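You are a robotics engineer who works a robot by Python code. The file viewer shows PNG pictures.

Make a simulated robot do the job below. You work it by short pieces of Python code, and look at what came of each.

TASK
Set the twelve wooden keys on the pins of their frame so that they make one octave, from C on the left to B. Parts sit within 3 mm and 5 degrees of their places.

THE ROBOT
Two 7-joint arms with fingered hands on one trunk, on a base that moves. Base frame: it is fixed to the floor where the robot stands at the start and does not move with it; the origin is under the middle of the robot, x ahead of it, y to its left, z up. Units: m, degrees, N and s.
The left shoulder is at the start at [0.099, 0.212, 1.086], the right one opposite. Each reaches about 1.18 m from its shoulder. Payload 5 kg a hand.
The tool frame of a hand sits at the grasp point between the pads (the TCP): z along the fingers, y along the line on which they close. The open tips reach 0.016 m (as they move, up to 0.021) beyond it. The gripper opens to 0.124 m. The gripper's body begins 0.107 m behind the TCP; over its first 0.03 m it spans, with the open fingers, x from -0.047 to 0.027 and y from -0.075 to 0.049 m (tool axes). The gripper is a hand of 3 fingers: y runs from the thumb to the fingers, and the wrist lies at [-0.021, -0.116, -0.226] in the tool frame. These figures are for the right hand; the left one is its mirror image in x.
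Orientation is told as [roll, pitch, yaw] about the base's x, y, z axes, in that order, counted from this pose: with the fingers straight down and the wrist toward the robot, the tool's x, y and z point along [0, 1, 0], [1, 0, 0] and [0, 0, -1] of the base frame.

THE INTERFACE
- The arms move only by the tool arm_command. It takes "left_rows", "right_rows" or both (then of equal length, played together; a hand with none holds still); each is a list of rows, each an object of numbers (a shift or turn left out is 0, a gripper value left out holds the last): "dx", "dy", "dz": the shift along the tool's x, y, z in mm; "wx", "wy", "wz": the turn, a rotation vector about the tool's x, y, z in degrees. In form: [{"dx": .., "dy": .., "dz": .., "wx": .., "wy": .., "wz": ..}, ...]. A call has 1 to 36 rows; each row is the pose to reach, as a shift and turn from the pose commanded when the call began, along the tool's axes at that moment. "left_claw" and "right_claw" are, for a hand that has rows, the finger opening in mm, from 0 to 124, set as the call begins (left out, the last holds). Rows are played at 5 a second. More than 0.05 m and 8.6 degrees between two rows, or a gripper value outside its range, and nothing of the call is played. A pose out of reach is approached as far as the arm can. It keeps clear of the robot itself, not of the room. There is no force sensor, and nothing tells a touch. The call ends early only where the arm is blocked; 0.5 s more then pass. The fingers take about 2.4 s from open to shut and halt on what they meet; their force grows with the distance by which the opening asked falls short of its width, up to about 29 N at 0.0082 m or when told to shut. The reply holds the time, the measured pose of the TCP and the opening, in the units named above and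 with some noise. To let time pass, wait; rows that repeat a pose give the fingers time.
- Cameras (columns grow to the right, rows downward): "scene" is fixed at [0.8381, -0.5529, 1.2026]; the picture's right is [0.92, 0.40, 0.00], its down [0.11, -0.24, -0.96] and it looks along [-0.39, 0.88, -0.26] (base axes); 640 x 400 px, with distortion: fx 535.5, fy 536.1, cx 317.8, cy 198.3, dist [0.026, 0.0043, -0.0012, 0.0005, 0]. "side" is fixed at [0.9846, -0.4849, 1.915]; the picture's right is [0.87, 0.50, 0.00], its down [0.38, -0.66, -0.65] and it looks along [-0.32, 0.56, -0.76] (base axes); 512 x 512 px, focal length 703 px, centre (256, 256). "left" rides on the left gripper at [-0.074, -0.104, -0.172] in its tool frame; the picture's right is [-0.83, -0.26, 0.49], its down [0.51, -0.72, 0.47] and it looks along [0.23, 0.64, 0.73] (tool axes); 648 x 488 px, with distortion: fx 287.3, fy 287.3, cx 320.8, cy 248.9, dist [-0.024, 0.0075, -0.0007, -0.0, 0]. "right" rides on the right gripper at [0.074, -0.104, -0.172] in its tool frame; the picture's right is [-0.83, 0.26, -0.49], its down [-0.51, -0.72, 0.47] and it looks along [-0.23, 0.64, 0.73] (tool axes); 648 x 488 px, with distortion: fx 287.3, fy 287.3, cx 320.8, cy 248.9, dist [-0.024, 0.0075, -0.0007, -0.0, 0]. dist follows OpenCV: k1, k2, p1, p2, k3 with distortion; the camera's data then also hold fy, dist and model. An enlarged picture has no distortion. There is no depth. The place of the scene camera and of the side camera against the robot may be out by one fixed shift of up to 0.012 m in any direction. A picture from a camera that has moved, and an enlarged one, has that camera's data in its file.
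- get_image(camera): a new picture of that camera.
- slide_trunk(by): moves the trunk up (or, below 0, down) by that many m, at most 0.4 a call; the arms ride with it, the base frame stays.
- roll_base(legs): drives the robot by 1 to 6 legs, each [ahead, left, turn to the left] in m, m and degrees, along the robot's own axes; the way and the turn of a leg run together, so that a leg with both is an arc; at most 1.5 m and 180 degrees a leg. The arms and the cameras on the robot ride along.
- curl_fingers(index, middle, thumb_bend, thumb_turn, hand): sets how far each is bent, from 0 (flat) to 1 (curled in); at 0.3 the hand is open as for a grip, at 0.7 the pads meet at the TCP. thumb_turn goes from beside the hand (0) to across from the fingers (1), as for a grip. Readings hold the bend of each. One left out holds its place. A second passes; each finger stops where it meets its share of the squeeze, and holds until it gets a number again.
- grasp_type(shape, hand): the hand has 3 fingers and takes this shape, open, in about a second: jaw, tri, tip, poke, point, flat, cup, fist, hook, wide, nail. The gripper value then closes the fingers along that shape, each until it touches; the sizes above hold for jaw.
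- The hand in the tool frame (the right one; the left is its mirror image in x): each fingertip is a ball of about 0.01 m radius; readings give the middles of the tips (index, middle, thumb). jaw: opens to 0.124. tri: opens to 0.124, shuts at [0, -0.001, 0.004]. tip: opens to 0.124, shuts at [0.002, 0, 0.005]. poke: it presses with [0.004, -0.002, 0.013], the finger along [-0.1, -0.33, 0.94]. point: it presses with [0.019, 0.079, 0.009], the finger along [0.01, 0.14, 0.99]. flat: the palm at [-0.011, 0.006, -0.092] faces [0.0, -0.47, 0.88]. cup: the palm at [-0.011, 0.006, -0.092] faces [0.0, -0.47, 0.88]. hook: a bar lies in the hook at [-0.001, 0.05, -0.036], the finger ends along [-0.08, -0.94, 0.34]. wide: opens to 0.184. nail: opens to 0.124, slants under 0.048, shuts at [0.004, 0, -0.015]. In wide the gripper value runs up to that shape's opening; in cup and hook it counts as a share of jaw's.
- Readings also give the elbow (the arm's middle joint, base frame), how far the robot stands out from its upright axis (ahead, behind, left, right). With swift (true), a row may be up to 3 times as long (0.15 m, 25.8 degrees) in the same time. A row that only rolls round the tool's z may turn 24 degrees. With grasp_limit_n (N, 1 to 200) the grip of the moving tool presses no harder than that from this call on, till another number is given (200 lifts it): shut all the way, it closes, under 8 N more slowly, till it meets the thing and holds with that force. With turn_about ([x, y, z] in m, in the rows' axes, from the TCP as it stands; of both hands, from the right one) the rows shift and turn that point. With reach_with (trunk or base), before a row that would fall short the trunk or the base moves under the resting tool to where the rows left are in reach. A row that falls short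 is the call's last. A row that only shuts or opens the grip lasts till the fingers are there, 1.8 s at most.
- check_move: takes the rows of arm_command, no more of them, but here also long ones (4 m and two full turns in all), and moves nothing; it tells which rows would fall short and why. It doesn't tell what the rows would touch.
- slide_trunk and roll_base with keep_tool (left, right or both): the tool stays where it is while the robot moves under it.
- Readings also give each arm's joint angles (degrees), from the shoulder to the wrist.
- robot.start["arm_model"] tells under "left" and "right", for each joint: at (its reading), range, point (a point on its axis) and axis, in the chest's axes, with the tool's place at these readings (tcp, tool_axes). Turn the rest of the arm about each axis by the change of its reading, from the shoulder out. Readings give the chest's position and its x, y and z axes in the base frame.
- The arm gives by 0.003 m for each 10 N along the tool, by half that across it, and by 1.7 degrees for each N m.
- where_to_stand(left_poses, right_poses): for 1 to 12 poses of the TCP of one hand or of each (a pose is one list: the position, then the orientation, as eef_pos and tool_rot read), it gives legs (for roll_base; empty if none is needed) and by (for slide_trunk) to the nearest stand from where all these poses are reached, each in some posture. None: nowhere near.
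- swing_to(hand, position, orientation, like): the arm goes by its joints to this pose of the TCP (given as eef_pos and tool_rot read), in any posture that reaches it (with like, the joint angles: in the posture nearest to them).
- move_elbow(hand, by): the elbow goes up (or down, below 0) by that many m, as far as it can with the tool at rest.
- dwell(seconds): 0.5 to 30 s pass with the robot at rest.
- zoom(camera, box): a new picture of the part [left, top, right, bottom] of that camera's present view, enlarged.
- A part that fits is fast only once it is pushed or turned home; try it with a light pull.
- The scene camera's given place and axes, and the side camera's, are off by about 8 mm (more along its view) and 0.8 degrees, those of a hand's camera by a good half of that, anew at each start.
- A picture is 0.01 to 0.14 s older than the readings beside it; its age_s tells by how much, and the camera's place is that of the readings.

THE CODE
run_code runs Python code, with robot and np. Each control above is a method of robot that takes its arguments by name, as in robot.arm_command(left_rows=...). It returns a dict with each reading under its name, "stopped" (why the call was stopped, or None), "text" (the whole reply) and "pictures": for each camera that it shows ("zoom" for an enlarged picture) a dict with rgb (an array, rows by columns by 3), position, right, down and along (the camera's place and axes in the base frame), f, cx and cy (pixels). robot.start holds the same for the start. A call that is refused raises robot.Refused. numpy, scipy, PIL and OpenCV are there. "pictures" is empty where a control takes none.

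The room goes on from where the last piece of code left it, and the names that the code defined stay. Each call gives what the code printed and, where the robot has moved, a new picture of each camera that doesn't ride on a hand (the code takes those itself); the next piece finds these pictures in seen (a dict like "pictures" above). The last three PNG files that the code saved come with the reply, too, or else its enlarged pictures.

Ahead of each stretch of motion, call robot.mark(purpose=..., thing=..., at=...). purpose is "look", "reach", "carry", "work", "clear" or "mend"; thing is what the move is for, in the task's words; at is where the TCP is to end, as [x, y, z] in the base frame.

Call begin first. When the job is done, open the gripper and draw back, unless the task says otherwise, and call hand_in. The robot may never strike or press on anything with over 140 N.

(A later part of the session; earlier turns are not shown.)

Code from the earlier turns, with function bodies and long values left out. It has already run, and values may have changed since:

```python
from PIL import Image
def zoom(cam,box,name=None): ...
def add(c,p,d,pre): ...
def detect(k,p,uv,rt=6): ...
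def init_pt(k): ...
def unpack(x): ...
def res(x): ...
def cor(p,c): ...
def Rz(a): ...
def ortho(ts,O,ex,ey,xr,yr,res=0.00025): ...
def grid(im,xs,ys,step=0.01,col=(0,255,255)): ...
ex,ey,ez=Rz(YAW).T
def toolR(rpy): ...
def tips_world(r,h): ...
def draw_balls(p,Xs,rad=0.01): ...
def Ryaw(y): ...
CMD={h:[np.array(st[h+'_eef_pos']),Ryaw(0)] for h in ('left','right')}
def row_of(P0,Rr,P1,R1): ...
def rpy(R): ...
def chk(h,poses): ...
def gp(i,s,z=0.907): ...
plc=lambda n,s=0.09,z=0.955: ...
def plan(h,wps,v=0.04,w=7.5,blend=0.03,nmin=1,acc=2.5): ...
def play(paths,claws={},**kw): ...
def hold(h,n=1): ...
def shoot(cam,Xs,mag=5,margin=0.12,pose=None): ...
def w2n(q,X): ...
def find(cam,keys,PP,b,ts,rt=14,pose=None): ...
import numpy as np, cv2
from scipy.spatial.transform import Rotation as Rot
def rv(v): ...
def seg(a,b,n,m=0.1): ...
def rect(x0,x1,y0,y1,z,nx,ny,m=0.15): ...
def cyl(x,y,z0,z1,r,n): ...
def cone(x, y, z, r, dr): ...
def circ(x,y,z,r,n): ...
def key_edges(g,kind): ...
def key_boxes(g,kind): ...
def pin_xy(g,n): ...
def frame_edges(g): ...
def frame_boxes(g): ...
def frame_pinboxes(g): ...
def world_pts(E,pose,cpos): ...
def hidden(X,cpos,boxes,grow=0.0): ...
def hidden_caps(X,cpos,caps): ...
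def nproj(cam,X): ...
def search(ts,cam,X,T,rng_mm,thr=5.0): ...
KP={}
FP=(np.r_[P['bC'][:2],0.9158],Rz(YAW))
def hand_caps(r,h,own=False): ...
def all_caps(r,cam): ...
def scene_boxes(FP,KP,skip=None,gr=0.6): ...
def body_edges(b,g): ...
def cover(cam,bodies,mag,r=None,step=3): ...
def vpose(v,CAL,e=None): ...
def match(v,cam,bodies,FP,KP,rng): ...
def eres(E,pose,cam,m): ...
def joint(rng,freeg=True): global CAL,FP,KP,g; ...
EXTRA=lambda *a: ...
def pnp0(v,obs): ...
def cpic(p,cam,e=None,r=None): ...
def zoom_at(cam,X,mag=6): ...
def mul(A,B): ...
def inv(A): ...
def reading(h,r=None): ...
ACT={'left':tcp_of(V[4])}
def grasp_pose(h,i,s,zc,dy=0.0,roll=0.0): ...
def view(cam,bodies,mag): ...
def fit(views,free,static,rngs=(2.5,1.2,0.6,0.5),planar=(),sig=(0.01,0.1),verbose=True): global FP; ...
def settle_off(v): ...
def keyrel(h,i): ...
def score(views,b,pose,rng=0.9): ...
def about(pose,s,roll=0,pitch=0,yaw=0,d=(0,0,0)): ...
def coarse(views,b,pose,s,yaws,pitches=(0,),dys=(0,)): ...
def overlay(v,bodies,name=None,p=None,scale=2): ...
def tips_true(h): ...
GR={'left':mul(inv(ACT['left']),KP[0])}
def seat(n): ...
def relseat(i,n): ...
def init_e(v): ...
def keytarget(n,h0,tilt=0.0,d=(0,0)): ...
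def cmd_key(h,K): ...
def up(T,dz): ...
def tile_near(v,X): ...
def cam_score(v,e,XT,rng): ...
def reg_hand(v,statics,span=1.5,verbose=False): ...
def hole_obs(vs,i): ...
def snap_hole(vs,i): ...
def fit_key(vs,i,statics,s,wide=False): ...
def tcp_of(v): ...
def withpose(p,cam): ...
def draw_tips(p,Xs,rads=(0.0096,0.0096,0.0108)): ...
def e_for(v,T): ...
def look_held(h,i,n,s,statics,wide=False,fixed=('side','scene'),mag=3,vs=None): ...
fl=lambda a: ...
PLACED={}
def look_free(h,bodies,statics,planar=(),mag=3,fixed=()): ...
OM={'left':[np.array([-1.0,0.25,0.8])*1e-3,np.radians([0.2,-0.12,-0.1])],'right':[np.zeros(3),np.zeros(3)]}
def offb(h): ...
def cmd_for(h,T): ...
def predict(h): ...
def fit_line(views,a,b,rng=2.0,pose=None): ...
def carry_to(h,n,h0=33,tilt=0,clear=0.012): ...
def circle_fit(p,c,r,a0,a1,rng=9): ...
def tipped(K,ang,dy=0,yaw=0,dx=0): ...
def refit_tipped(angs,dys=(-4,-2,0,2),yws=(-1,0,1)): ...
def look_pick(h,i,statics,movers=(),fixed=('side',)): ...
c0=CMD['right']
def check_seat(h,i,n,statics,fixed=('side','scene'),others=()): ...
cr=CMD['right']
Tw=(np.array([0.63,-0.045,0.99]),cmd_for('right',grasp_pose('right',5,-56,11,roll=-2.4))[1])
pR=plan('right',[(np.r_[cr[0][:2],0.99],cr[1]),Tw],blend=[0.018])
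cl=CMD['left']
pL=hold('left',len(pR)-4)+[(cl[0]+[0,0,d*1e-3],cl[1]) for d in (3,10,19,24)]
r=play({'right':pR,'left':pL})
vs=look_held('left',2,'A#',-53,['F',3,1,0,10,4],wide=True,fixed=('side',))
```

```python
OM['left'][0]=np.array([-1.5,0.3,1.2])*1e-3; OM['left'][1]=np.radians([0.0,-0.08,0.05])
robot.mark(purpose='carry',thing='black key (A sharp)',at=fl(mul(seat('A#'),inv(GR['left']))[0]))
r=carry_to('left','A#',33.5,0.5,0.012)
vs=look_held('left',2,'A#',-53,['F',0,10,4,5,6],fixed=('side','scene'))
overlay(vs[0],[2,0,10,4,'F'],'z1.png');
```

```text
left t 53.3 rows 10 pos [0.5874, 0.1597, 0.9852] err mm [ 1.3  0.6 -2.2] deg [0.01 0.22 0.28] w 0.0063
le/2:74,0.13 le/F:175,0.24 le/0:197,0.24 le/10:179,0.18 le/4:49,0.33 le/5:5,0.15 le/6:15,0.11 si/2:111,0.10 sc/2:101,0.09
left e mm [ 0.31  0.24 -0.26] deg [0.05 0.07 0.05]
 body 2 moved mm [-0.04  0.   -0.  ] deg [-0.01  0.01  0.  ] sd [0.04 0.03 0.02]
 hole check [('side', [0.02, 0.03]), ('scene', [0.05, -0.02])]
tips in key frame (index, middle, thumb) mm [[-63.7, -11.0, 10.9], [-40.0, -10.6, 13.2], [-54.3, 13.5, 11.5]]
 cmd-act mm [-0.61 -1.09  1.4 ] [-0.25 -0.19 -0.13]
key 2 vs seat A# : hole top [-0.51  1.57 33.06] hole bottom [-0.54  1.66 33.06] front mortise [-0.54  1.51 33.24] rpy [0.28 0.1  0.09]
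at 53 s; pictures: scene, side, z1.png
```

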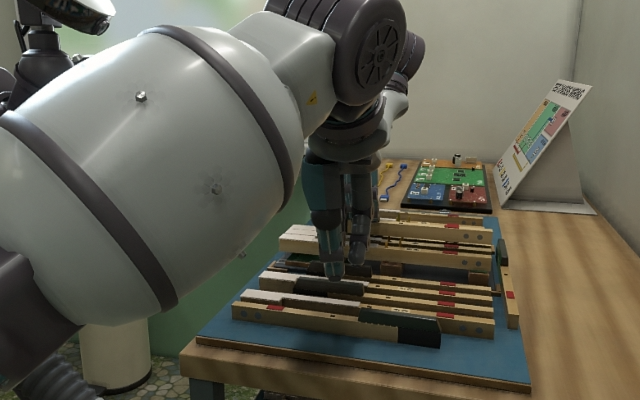

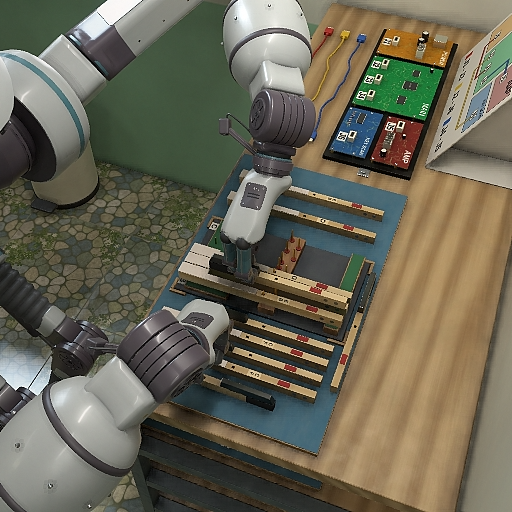

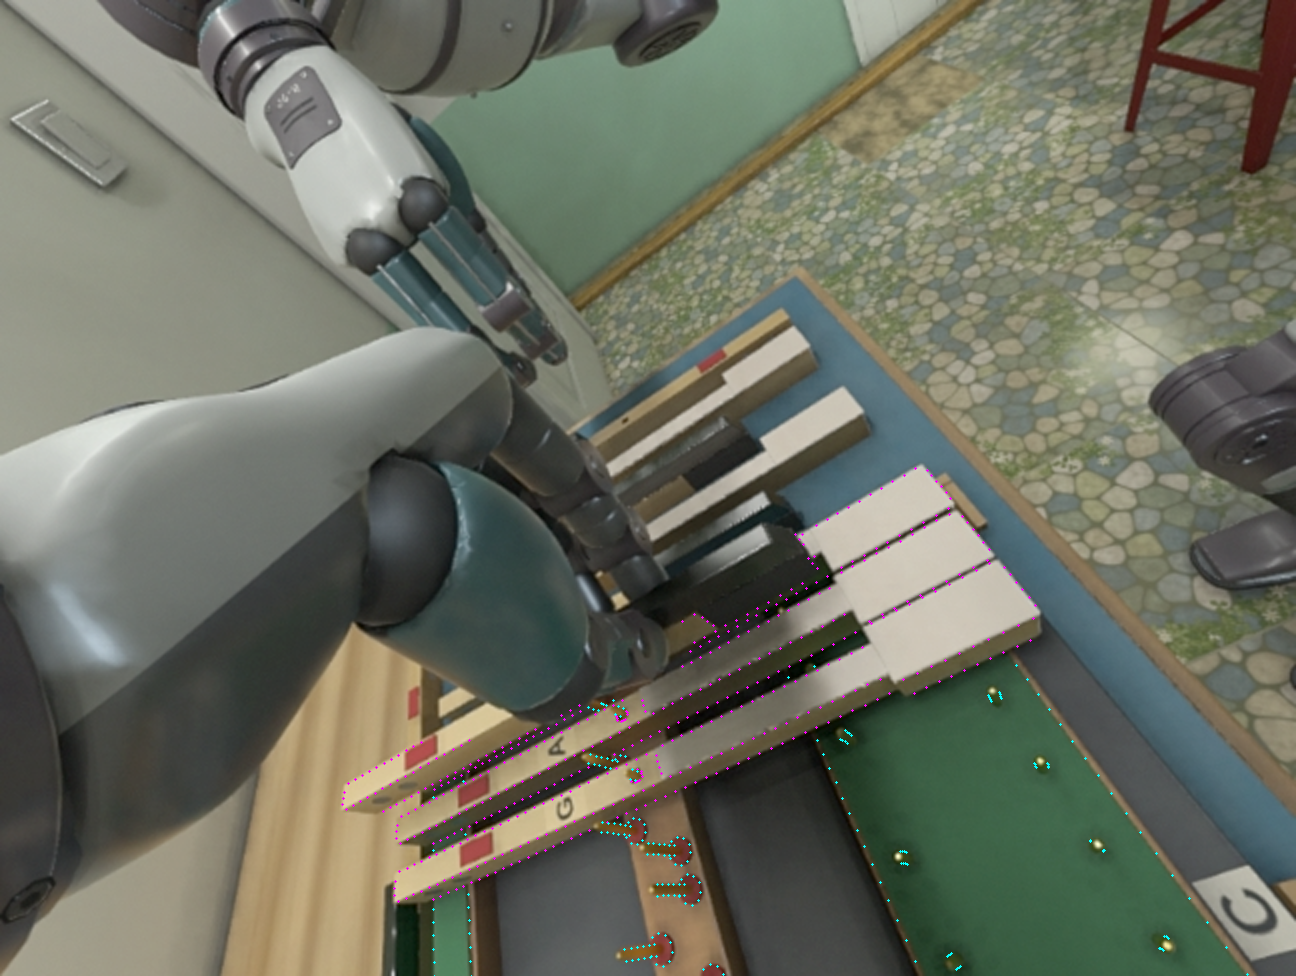

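```python
r=play({'left':[cmd_key('left',keytarget('A#',h,0.2)) for h in (31.5,29,26.5,24,22.8)]})
vs=look_held('left',2,'A#',-53,['F',0,10,4,5,6],fixed=('side','scene'))
```

```text
left t 54.6 rows 5 pos [0.587, 0.1593, 0.977] err mm [0.6 0.7 0.2] deg [-0.21 -0.05  0.2 ] w 0.0063
le/2:78,0.09 le/F:169,0.23 le/0:197,0.24 le/10:176,0.17 le/4:17,0.34 le/5:9,0.08 le/6:14,0.08 si/2:111,0.07 sc/2:104,0.14
left e mm [ 0.71 -0.07  0.39] deg [-0.08  0.06  0.  ]
 body 2 moved mm [0.01 0.   0.02] deg [0.   0.01 0.  ] sd [0.03 0.02 0.02]
 hole check [('side', [-0.02, 0.0]), ('scene', [0.0, 0.11])]
tips in key frame (index, middle, thumb) mm [[-63.6, -11.0, 10.9], [-39.9, -10.6, 13.2], [-54.2, 13.5, 11.4]]
 cmd-act mm [-0.69 -0.66  0.85] [ 0.09  0.15 -0.1 ]
key 2 vs seat A# : hole top [-0.18  0.51 23.6 ] hole bottom [-0.    0.45 23.6 ] front mortise [ 0.    0.33 22.7 ] rpy [-0.19 -0.53  0.07]
at 55 s; pictures: scene, side, 587_zoom.png, 589_zoom.png, 590_zoom.png
```

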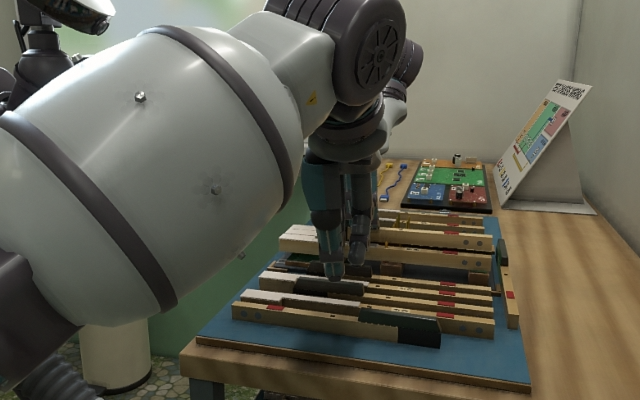

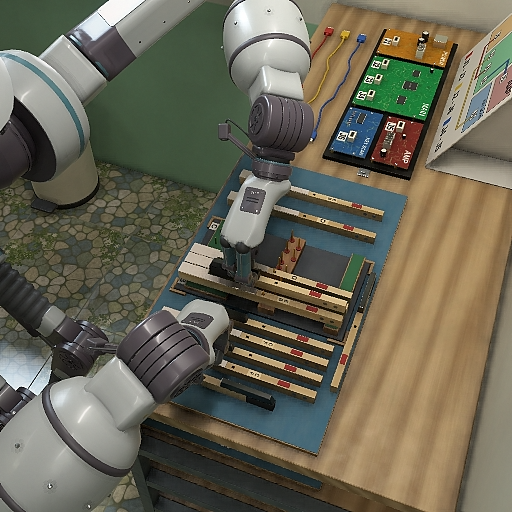

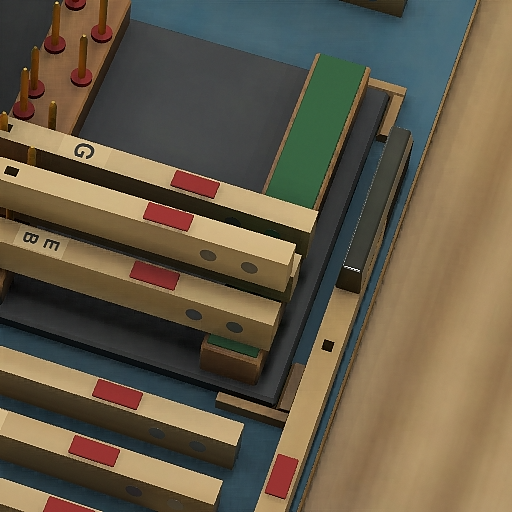

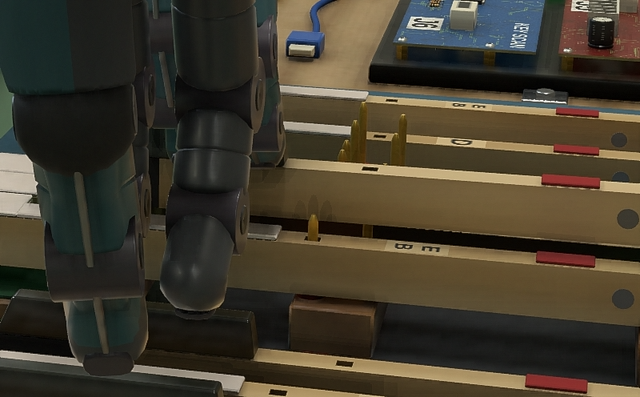

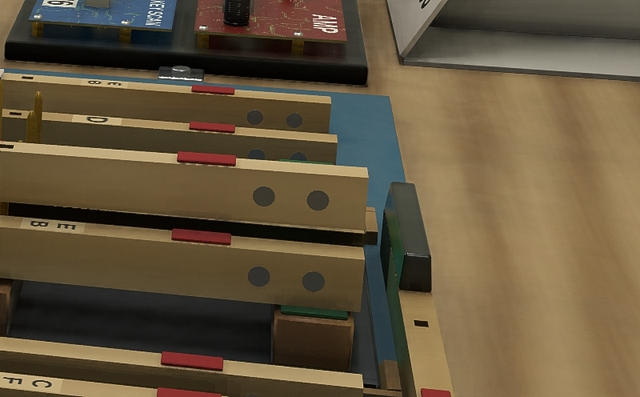

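```python
OM['left'][0]=np.array([-1.2,-0.2,1.1])*1e-3
r=play({'left':[cmd_key('left',keytarget('A#',h,t,d=(0,0.15))) for h,t in ((21.8,1.1),(19,1.9),(15.5,2.3),(12,2.3),(9,2.3),(7.3,2.3))]})
vs=look_held('left',2,'A#',-53,['F',0,10,4,5,6],fixed=('side','scene'))
def tipsF(h): 
    t=((tips_true(h)-FP[0])@FP[1]*1e3); print('tips vs frame',t.round(1).tolist()); return t
tipsF('left');
```

```text
left t 56.1 rows 6 pos [0.5869, 0.1578, 0.9585] err mm [ 1.2 -0.7 -0.4] deg [0.13 0.19 0.16] w 0.0063
le/2:36,0.21 le/F:160,0.25 le/0:197,0.27 le/10:158,0.21 le/4:34,0.38 le/5:10,0.07 le/6:19,0.15 si/2:73,0.24 sc/2:56,0.45
left e mm [ 0.73  0.84 -0.02] deg [-0.02  0.05  0.03]
 body 2 moved mm [ 0.01 -0.03  0.01] deg [0.35 0.16 0.  ] sd [0.05 0.05 0.04]
 hole check [('side', [0.18, -0.26]), ('scene', [-0.18, 0.67])]
tips in key frame (index, middle, thumb) mm [[-63.8, -10.8, 10.0], [-40.1, -10.5, 12.5], [-54.5, 13.7, 10.8]]
 cmd-act mm [-1.65  0.37  0.71] [-0.16 -0.21 -0.18]
key 2 vs seat A# : hole top [ 0.45 -0.71  7.61] hole bottom [ 1.   -0.75  7.61] front mortise [ 1.04 -1.05  4.77] rpy [-0.12 -1.67  0.18]
tips vs frame [[-45.6, -149.7, 34.7], [-22.0, -149.3, 37.9], [-36.4, -125.1, 35.7]]
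at 56 s; pictures: scene, side, 600_zoom.png, 602_zoom.png, 603_zoom.png
```

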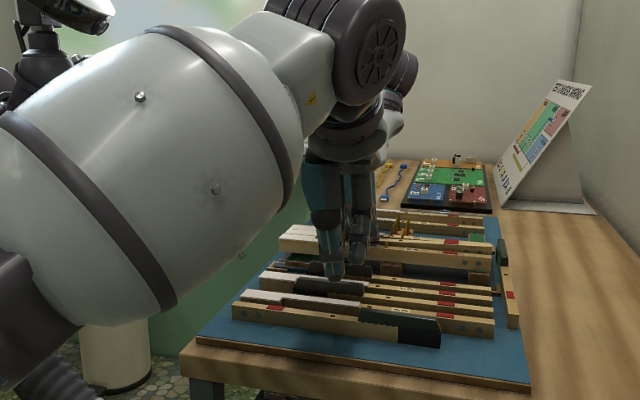

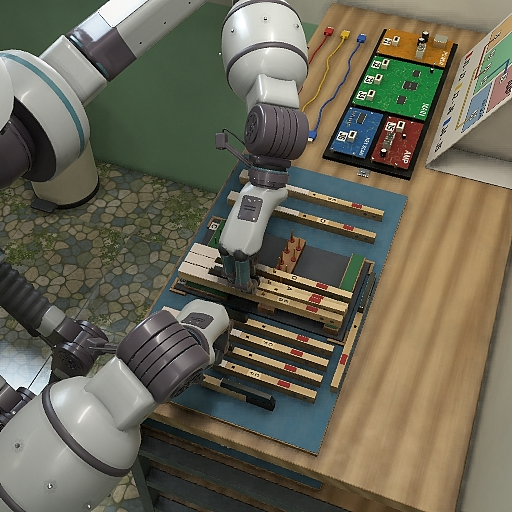

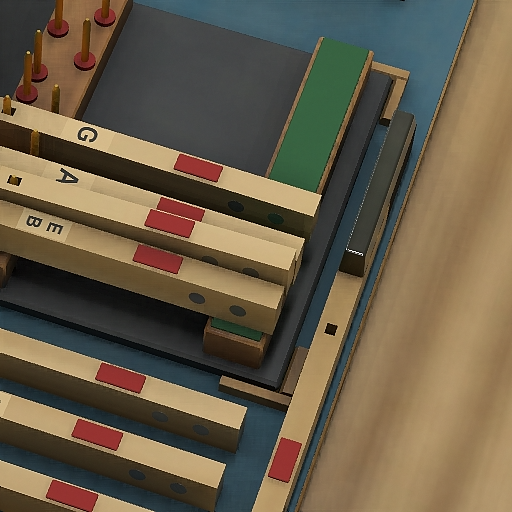

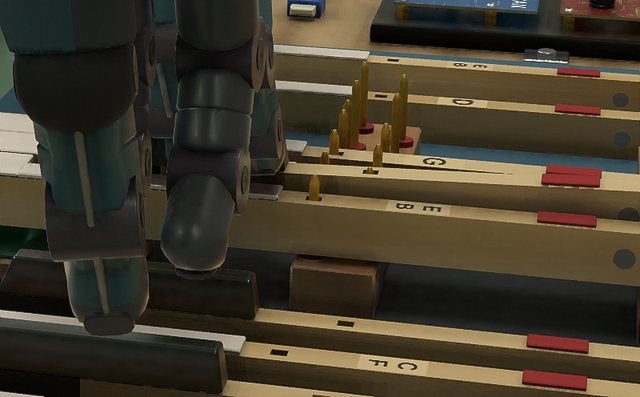

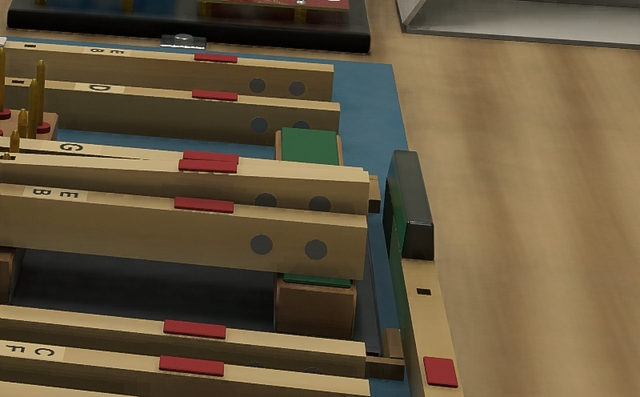

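```python
robot.mark(purpose='clear',thing='black key (A sharp)',at=fl(ACT['left'][0]+[0,0,0.025]))
r=play({'left':hold('left',1)},{'left':19})
vs=check_seat('left',2,'A#',['F',0,10,4,5,6],others=(10,4,0))
Image.fromarray(np.hstack([zoom('side',[170,230,370,345])['rgb'][:488],zoom('left',[140,200,560,488])['rgb']])).save('z1.png')
```

```text
left t 57.3 rows 1 pos [0.5869, 0.1578, 0.9586] err mm [ 1.2 -0.7 -0.3] deg [0.25 0.11 0.16] w 0.0193
[(49.0, 0.0, 0.0), (48.0, 0.0, 1.5), (43.8, 2.0, 0.0)]
le/2:35,0.29 le/10:137,0.13 le/4:43,0.07 le/0:197,0.16 le/F:158,0.23 le/5:10,0.05 le/6:9,0.10 si/2:73,0.13 si/10:104,0.08 si/4:146,0.08 si/0:104,0.05 sc/2:39,0.07 sc/10:65,0.14 sc/4:143,0.15 sc/0:85,0.10
left e mm [ 0.97  0.69 -0.4 ] deg [0.02 0.1  0.05]
 body 2 moved mm [-0.15 -0.18  0.26] deg [-0.29  0.03  0.36] sd [0.05 0.05 0.05]
 body 10 moved mm [ 0.01 -0.04  0.05] deg [ 0.12  0.05 -0.  ] sd [0.03 0.02 0.02]
 body 4 moved mm [ 0.04 -0.12  0.11] deg [0.18 0.04 0.02] sd [0.04 0.02 0.02]
 body 0 moved mm [ 0.06 -0.07  0.06] deg [0.35 0.11 0.03] sd [0.03 0.02 0.02]
key 2 vs seat A# : hole top [-0.18 -0.15  0.26] hole bottom [-0.2  -0.24  0.26] front mortise [-0.2  -0.86  0.38] rpy [-0.28  0.07  0.36]
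key 10 vs seat A : hole top [0.9  0.55 0.23] hole bottom [0.89 0.57 0.23] front mortise [0.89 0.69 0.28] rpy [ 0.07  0.02 -0.05]
key 4 vs seat B : hole top [-0.06 -0.06  0.14] hole bottom [-0.06 -0.07  0.14] front mortise [-0.08 -0.48  0.16] rpy [-0.03  0.01  0.18]
key 0 vs seat G : hole top [ 0.98 -0.38  0.22] hole bottom [ 0.98 -0.35  0.22] front mortise [0.97 0.7  0.26] rpy [ 0.08  0.02 -0.45]
at 57 s; pictures: scene, side, z1.png
```

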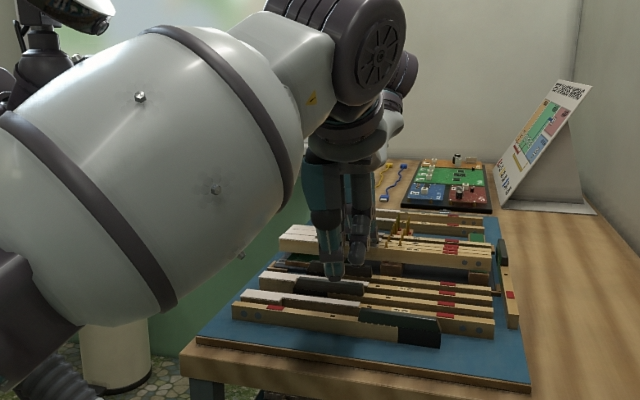

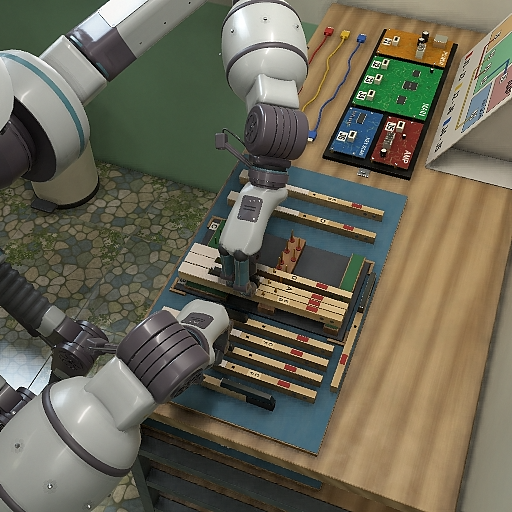

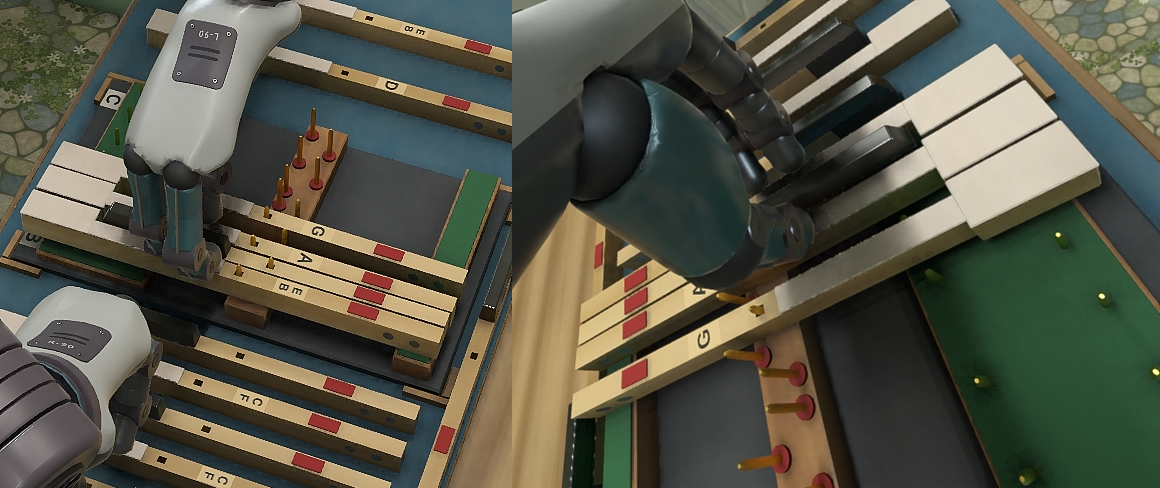

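```python
TL=grasp_pose('left',1,88,-3.0,dy=0.0,roll=-2.4); Tp=cmd_for('left',up(TL,0.013)); c0=CMD['left']; zt=0.985
pL=plan('left',[(np.r_[c0[0][:2],zt],c0[1]),(np.r_[Tp[0][:2],zt],Tp[1]),Tp],blend=[0.014,0.035])
TR=grasp_pose('right',7,-56,12.0,dy=-0.6,roll=-2.4); Tq=cmd_for('right',up(TR,0.010)); c1=CMD['right']
pR=hold('right',3)+plan('right',[(np.r_[Tq[0][:2],0.98],Tq[1]),Tq],blend=[0.025],v=0.025)
robot.mark(purpose='reach',thing='black key and E/B key',at=fl(TR[0]))
r=play({'left':pL,'right':pR},{'right':16.5}); print(r['left_fingertips'],r['right_fingertips'],r['right_elbow'])
vl=look_pick('left',1,['F',3,0,10])
vr=look_pick('right',7,['F',6,8,5,9,4],fixed=())
overlay(vr[0],[7,6,8,4,'F'],'z1.png');
```

```text
left t 60.1 rows 12 pos [0.6666, 0.4478, 0.9252] err mm [ 0.9 -1.6  0.2] deg [-0.17 -0.03 -0.01] w 0.0194
right t 60.1 rows 12 pos [0.601, 0.0388, 0.9377] err mm [-1.2 -0.5  0.2] deg [-0.12 -0.03  0.16] w 0.0164
[[-0.0083, 0.0195, 0.0044], [0.0165, 0.0196, 0.0054], [-0.0005, -0.0203, 0.0037]] [[0.0076, 0.0188, 0.005], [-0.0148, 0.0178, 0.0044], [0.0001, -0.0192, 0.0044]] [0.4952, -0.4535, 0.9724]
le/1:146,0.10 le/F:256,0.13 le/3:159,0.05 le/0:174,0.32 le/10:119,0.23 si/1:164,0.08
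left e mm [0.84 1.53 0.2 ] deg [0.01 0.07 0.  ]
 body 1 moved mm [-0.06  0.01 -0.02] deg [-0.01 -0.02 -0.02] sd [0.04 0.02 0.02]
 cmd-act mm [-1.73  0.03  0.55] [ 0.19 -0.02 -0.02] key rpy [-0.01 -0.02  8.85]
tips in key frame (index, middle, thumb) mm [[79.8, -19.7, 11.5], [104.6, -19.8, 10.5], [87.6, 20.1, 10.3]]
ri/7:61,0.07 ri/F:84,0.24 ri/6:73,0.15 ri/8:198,0.11 ri/5:20,0.10 ri/9:136,0.10 ri/4:67,0.17
right e mm [ 1.39 -1.51  0.76] deg [-0.04  0.    0.09]
 body 7 moved mm [-0.06 -0.12  0.16] deg [0.05 0.02 0.02] sd [0.05 0.16 0.3 ]
 cmd-act mm [0.1  0.06 1.45] [ 0.2  -0.01 -0.18] key rpy [0.05 0.01 8.88]
tips in key frame (index, middle, thumb) mm [[-66.3, 18.7, 22.1], [-43.9, 17.8, 22.7], [-58.7, -19.3, 21.3]]
at 60 s; pictures: scene, side, z1.png
```

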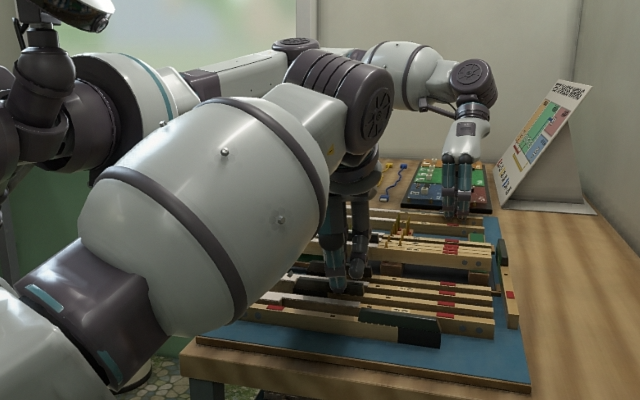

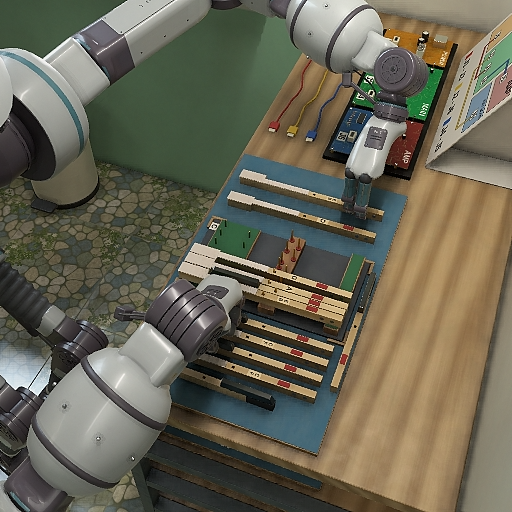

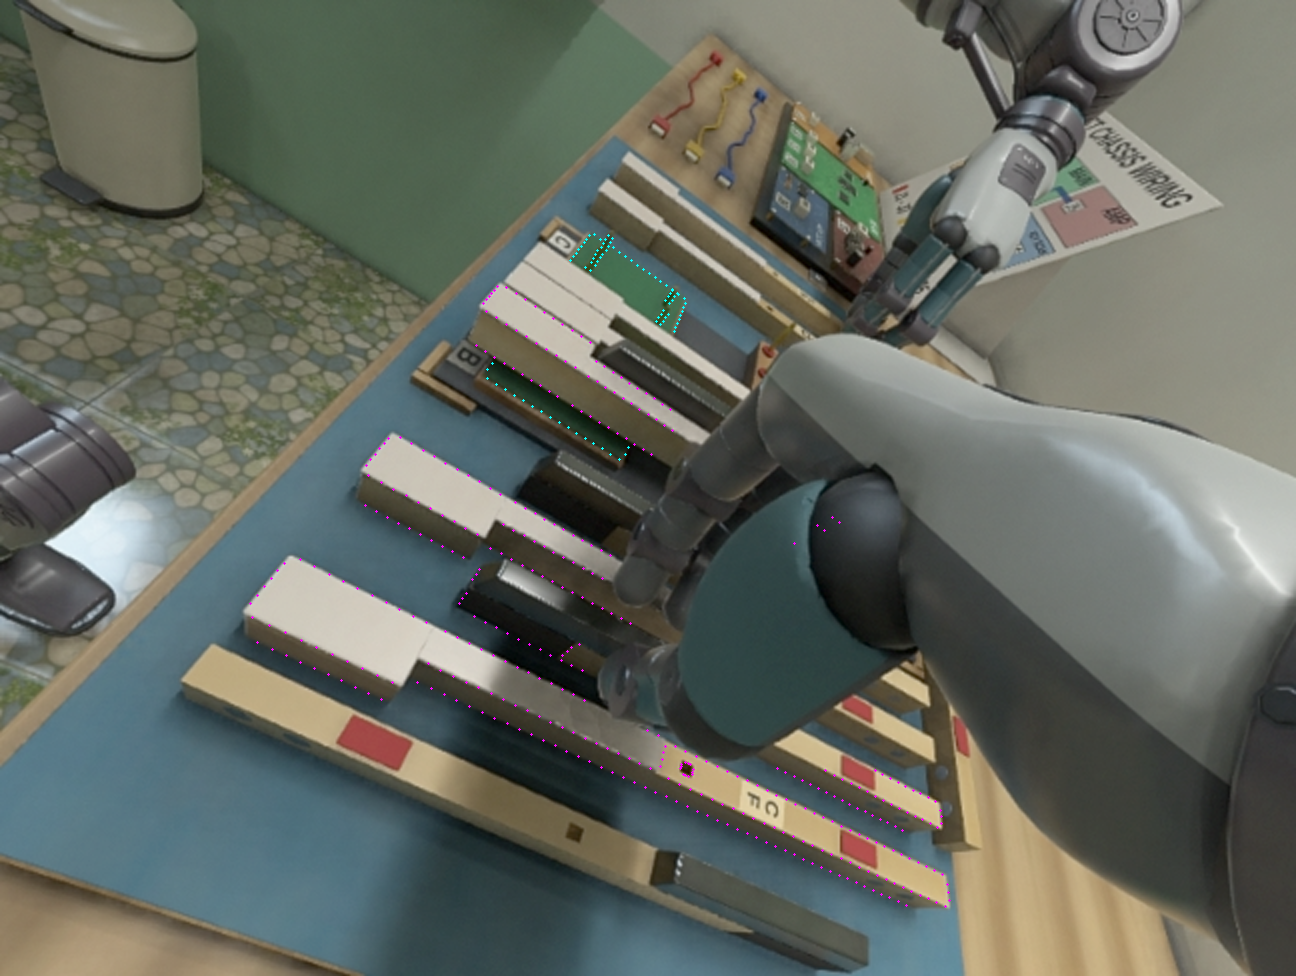

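```python
cl,cr=CMD['left'],CMD['right']
r=play({'left':[(cl[0]+(-ez*13.8+ey*0.5)*f*1e-3,cl[1]) for f in (0.25,0.6,0.88,1)],'right':[(cr[0]+(-ez*9.0+ey*0.2+ex*1.0)*f*1e-3,cr[1]) for f in (0.25,0.6,0.88,1)]})
vl=look_pick('left',1,['F',3,0,10])
vr=look_pick('right',7,['F',6,8,5,9,4],fixed=())
```

```text
left t 61.3 rows 4 pos [0.6664, 0.4485, 0.9121] err mm [ 0.8 -1.4  0.9] deg [-0.16 -0.13 -0.  ] w 0.0194
right t 61.3 rows 4 pos [0.6023, 0.0391, 0.9282] err mm [-0.8 -0.6 -0.3] deg [-0.12 -0.03  0.16] w 0.0165
le/1:143,0.10 le/F:255,0.14 le/3:157,0.09 le/0:164,0.31 le/10:111,0.24 si/1:161,0.08
left e mm [-0.24  1.61 -1.05] deg [-0.04 -0.03  0.05]
 body 1 moved mm [ 0.   -0.02  0.02] deg [ 0.02  0.   -0.  ] sd [0.04 0.02 0.02]
 cmd-act mm [-1.57  1.05  0.  ] [0.13 0.01 0.02] key rpy [ 0.01 -0.02  8.85]
tips in key frame (index, middle, thumb) mm [[79.5, -20.1, -1.8], [104.3, -20.3, -2.7], [87.3, 19.6, -2.9]]
ri/7:63,0.10 ri/F:82,0.29 ri/6:58,0.20 ri/8:188,0.65 ri/5:19,0.08 ri/9:125,0.19 ri/4:66,0.31
right e mm [ 1.29 -1.05  0.55] deg [-0.04 -0.03 -0.03]
 body 7 moved mm [-0.03  0.04  0.14] deg [-0.03 -0.15 -0.03] sd [0.05 0.15 0.28]
 cmd-act mm [-2.11  0.76  1.47] [ 0.16  0.06 -0.18] key rpy [-0.   -0.13  8.84]
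tips in key frame (index, middle, thumb) mm [[-63.2, 17.8, 13.1], [-40.8, 16.8, 13.7], [-55.5, -20.2, 12.3]]
at 61 s; pictures: scene, side, 658_zoom.png, 659_zoom.png, 660_zoom.png
```

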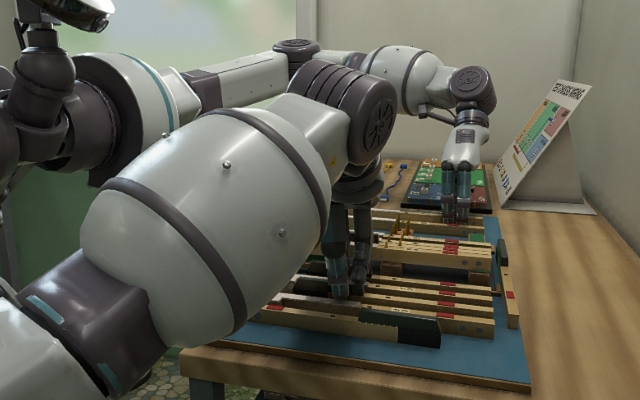

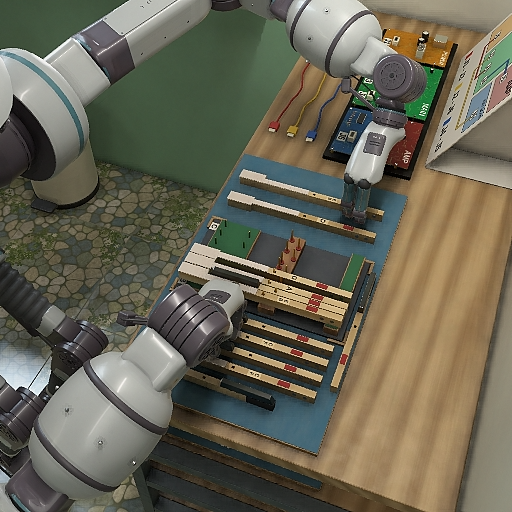

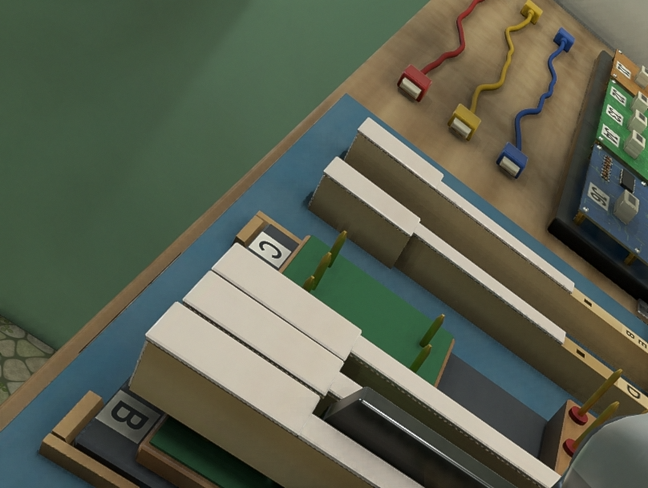

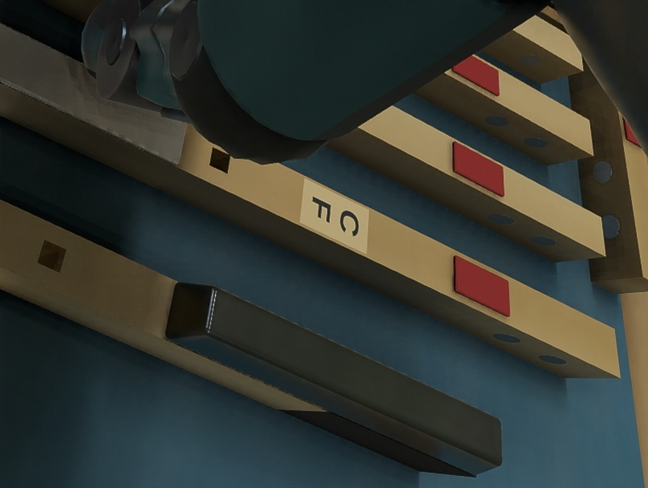

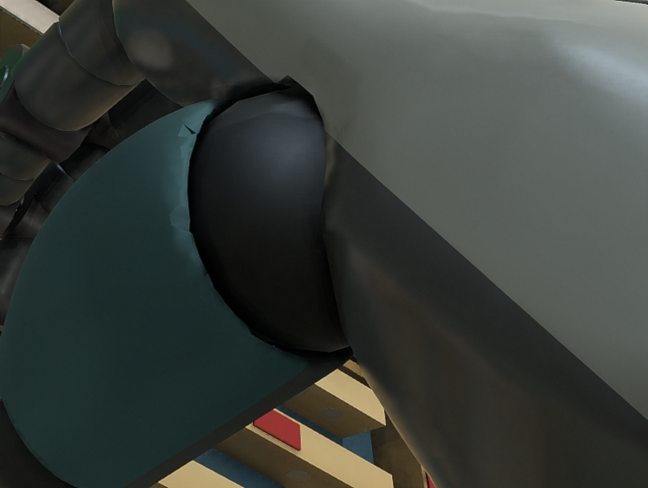

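```python
fit(vr,[8],['F',6,7,5,9,4],rngs=(1.5,1,0.6)); settle_off(vr[0]); keyrel('right',7)
cl,cr=CMD['left'],CMD['right']
r=play({'left':[(cl[0]-ez*0.0007,cl[1])]*3,'right':[(cr[0]-ez*0.0008+ey*0.0005,cr[1])]*3},{'left':0,'right':0},grasp_limit_n=20)
print(r['left_fingertips'],r['right_fingertips'])
GR['right']=mul(inv((ACT['right'][0]-ez*0.0008+ey*0.0005,ACT['right'][1])),KP[7])
GR['left']=mul(inv((ACT['left'][0]-ez*0.0007,ACT['left'][1])),KP[1])
robot.mark(purpose='carry',thing='black key (F sharp)',at=fl(mul(seat('F#'),inv(GR['right']))[0]))
c0=CMD['right']
r=play({'right':[(c0[0]+[0,0,d*1e-3],c0[1]) for d in (3,11,22,32,36)]})
GR['right']=mul(GR['right'],mul(inv(KP[7]),about(KP[7],-53,0,1.5,0)))
vs=look_held('right',7,'F#',-53,['F',6,8,5,9,4],wide=True,fixed=('side','scene'))
overlay(vs[0],[7,6,8,4,'F'],'z1.png');
```

```text
ri/8:190,0.09 ri/F:82,0.27 ri/6:58,0.14 ri/7:63,0.12 ri/5:20,0.12 ri/9:125,0.09 ri/4:66,0.28
right e mm [ 1.29 -1.08  0.53] deg [-0.02 -0.04 -0.04]
 body 8 moved mm [-0.01 -0.33  0.2 ] deg [ 0.2  -0.09  0.05] sd [0.04 0.03 0.07]
tips in key frame (index, middle, thumb) mm [[-63.2, 17.8, 13.1], [-40.8, 16.8, 13.7], [-55.6, -20.2, 12.2]]
left t 62.9 rows 3 pos [0.6659, 0.4488, 0.9097] err mm [ 0.3 -1.1 -0.8] deg [-0.16 -0.13 -0.  ] w 0.0094
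right t 62.9 rows 3 pos [0.6025, 0.0406, 0.927] err mm [-0.6  0.4 -0.7] deg [-0.12 -0.03  0.06] w 0.0038
[[-0.0078, 0.0125, 0.0047], [0.0152, 0.0131, 0.0053], [-0.0004, -0.0154, 0.0021]] [[0.0095, 0.0101, 0.0053], [-0.0155, 0.0108, 0.0056], [-0.0004, -0.0147, 0.0031]]
right t 64.4 rows 5 pos [0.6037, 0.0405, 0.9633] err mm [ 0.6  0.3 -0.4] deg [-0.12 -0.03  0.16] w 0.0037
coarse [(135.6, 2.1, 0.0, -1.5), (135.4, 2.1, 0.7, -1.5), (120.4, 1.4, 0.0, 0.0)]
ri/7:63,0.09 ri/F:90,0.15 ri/6:29,0.23 ri/8:109,0.08 ri/5:22,0.10 ri/9:7,0.36 ri/4:72,0.19 si/7:104,0.07 sc/7:131,0.10
right e mm [ 2.11 -0.8   0.82] deg [ 0.01  0.06 -0.04]
 body 7 moved mm [-0.02 -0.   -0.  ] deg [0. 0. 0.] sd [0.03 0.03 0.03]
 hole check [('side', [0.01, -0.01]), ('scene', [0.02, 0.04])]
tips in key frame (index, middle, thumb) mm [[-64.5, 11.8, 11.5], [-38.9, 12.9, 13.2], [-55.6, -13.5, 12.3]]
 cmd-act mm [-2.98 -0.79  1.81] [ 0.16 -0.05 -0.2 ]
key 7 vs seat F# : hole top [   0.41 -171.48    6.47] hole bottom [  -0.21 -172.02    6.49] front mortise [  -0.07 -176.13    9.81] rpy [-1.57  1.94  2.4 ]
at 64 s; pictures: scene, side, z1.png
```

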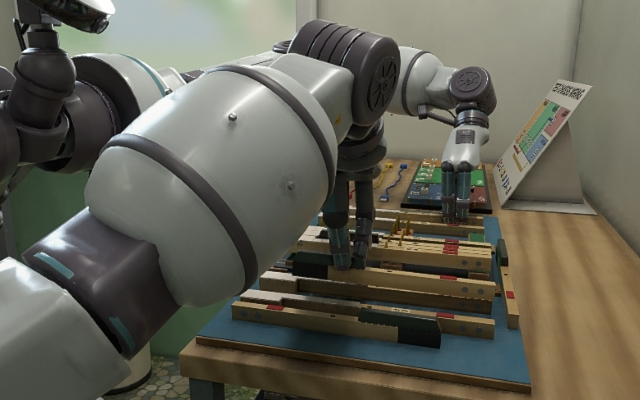

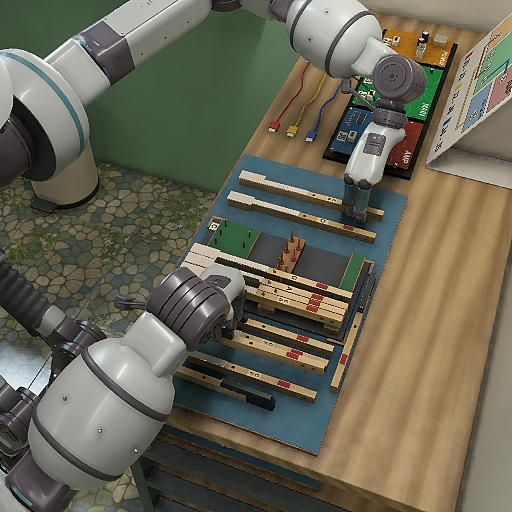

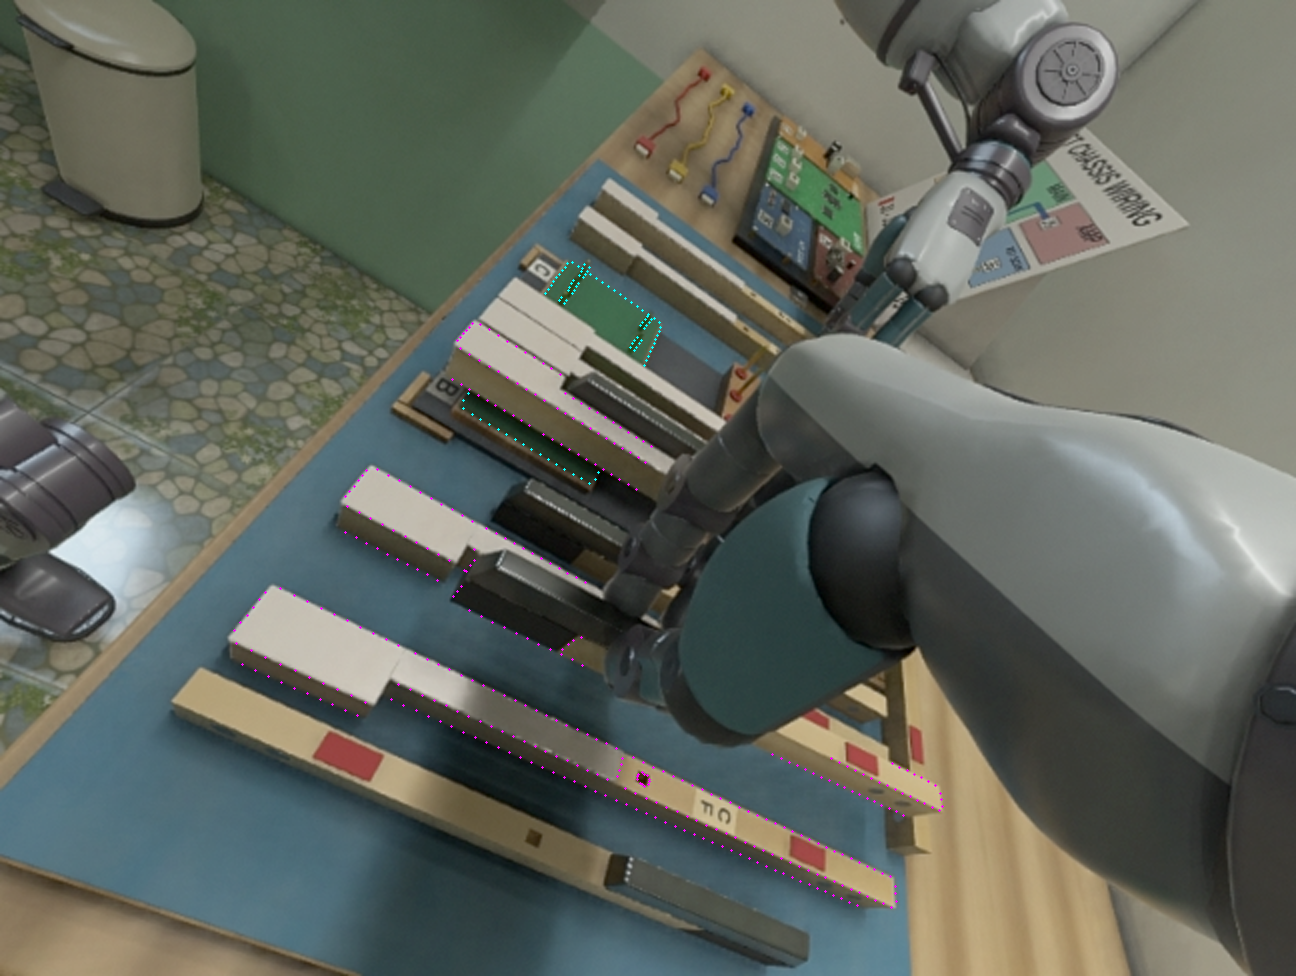

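```python
r=carry_to('right','F#',33.5,0.5,0.013); print(r['right_elbow'])
vs=look_held('right',7,'F#',-53,['F',0,10,4,2,5],fixed=('side','scene'))
overlay(vs[0],[7,0,10,4,'F'],'z1.png');
```

```text
right t 66.4 rows 8 pos [0.5764, 0.213, 0.9875] err mm [ 1.3  1.3 -1.1] deg [0.15 0.15 0.02] w 0.0038
[0.5608, -0.3135, 1.012]
ri/7:64,0.35 ri/F:125,0.32 ri/0:185,0.14 ri/10:123,0.15 ri/4:182,0.12 ri/2:83,0.27 si/7:113,0.22 sc/7:121,0.13
right e mm [ 1.37 -2.26  0.69] deg [-0.18  0.26  0.05]
 body 7 moved mm [-0.09  0.03 -0.04] deg [-0.1  -0.02 -0.01] sd [0.03 0.04 0.03]
 hole check [('side', [0.09, 0.09]), ('scene', [0.05, 0.1])]
tips in key frame (index, middle, thumb) mm [[-64.5, 11.9, 11.5], [-39.9, 11.2, 13.1], [-56.1, -13.6, 12.3]]
 cmd-act mm [-3.55 -1.22  1.18] [ 0.06 -0.23 -0.02]
key 7 vs seat F# : hole top [ 1.03  0.76 33.59] hole bottom [ 0.94  0.84 33.59] front mortise [ 0.95  1.14 34.05] rpy [ 0.25  0.27 -0.18]
at 66 s; pictures: scene, side, z1.png
```

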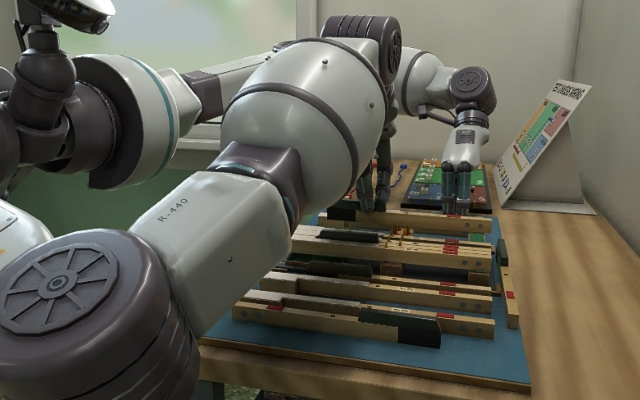

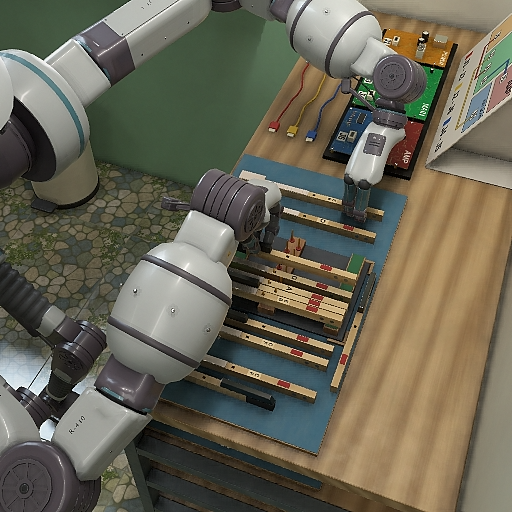

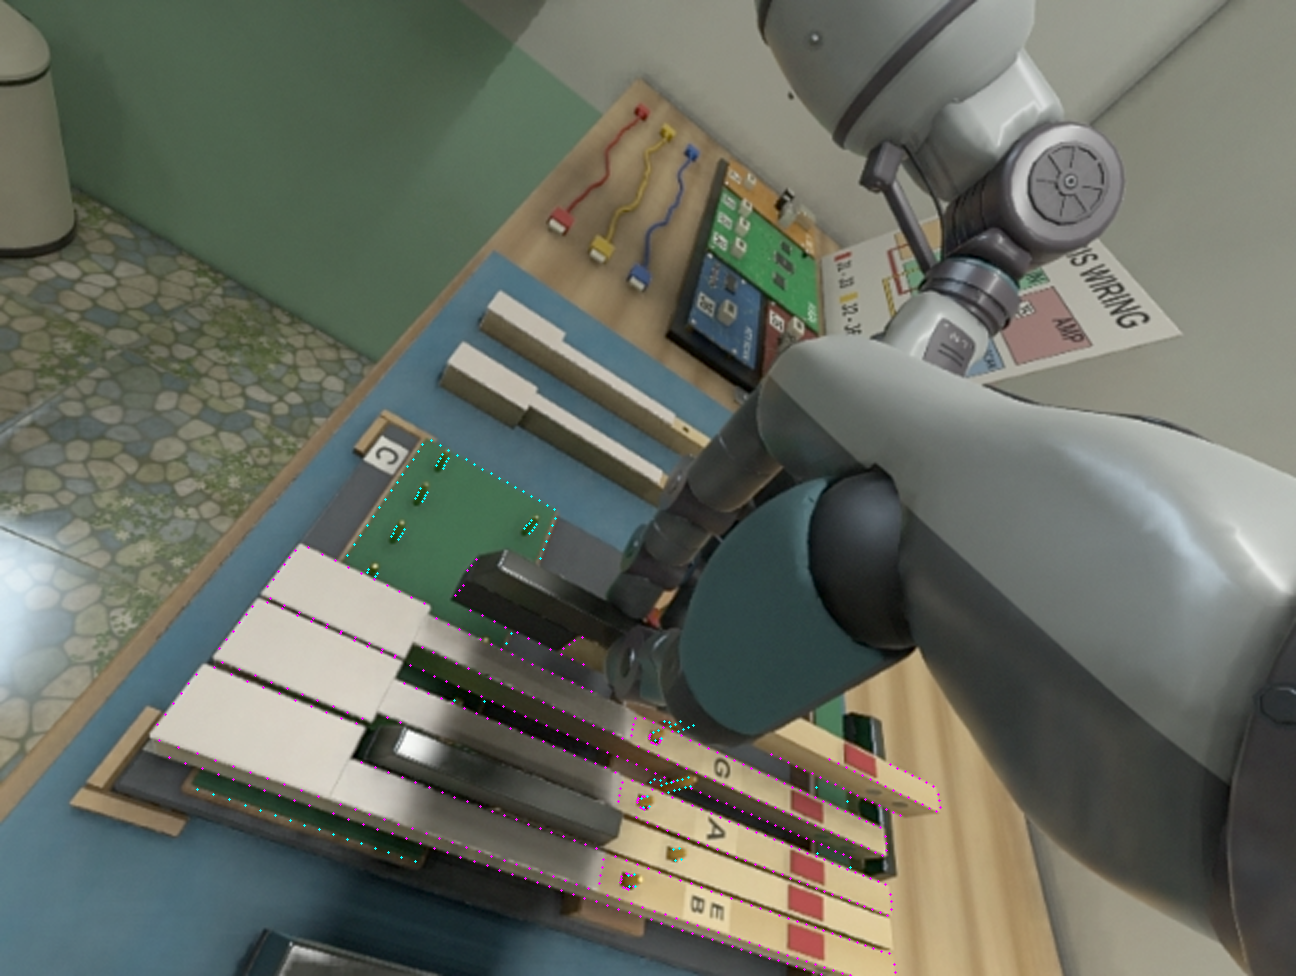

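```python
OM['right']=[np.array([-2.7,-0.4,1.6])*1e-3,np.radians([0.05,-0.1,-0.08])]
r=play({'right':[cmd_key('right',keytarget('F#',h,0.2,d=(0,0.1))) for h in (31.5,29,26.5,24,22.8)]})
vs=look_held('right',7,'F#',-53,['F',0,10,4,2,5],fixed=('side','scene'))
```

```text
right t 67.6 rows 5 pos [0.5751, 0.2128, 0.9785] err mm [0.8 1.5 1. ] deg [ 0.   -0.05 -0.17] w 0.0037
ri/7:70,0.16 ri/F:115,0.31 ri/0:175,0.12 ri/10:122,0.15 ri/4:176,0.12 ri/2:80,0.27 si/7:114,0.12 sc/7:129,0.11
right e mm [ 2.19 -0.7   3.21] deg [0.03 0.05 0.02]
 body 7 moved mm [-0.01 -0.04  0.05] deg [ 0.08  0.01 -0.  ] sd [0.03 0.04 0.03]
 hole check [('side', [0.02, 0.07]), ('scene', [0.05, 0.11])]
tips in key frame (index, middle, thumb) mm [[-64.5, 11.7, 11.6], [-39.8, 11.4, 13.1], [-55.7, -13.5, 12.5]]
 cmd-act mm [-2.8  -1.09  0.27] [ 0.03 -0.05  0.12]
key 7 vs seat F# : hole top [-0.61 -0.41 24.1 ] hole bottom [-0.43 -0.31 24.1 ] front mortise [-0.41  1.49 23.16] rpy [ 0.29 -0.55 -1.05]
at 68 s; pictures: scene, side, 699_zoom.png, 701_zoom.png, 702_zoom.png
```

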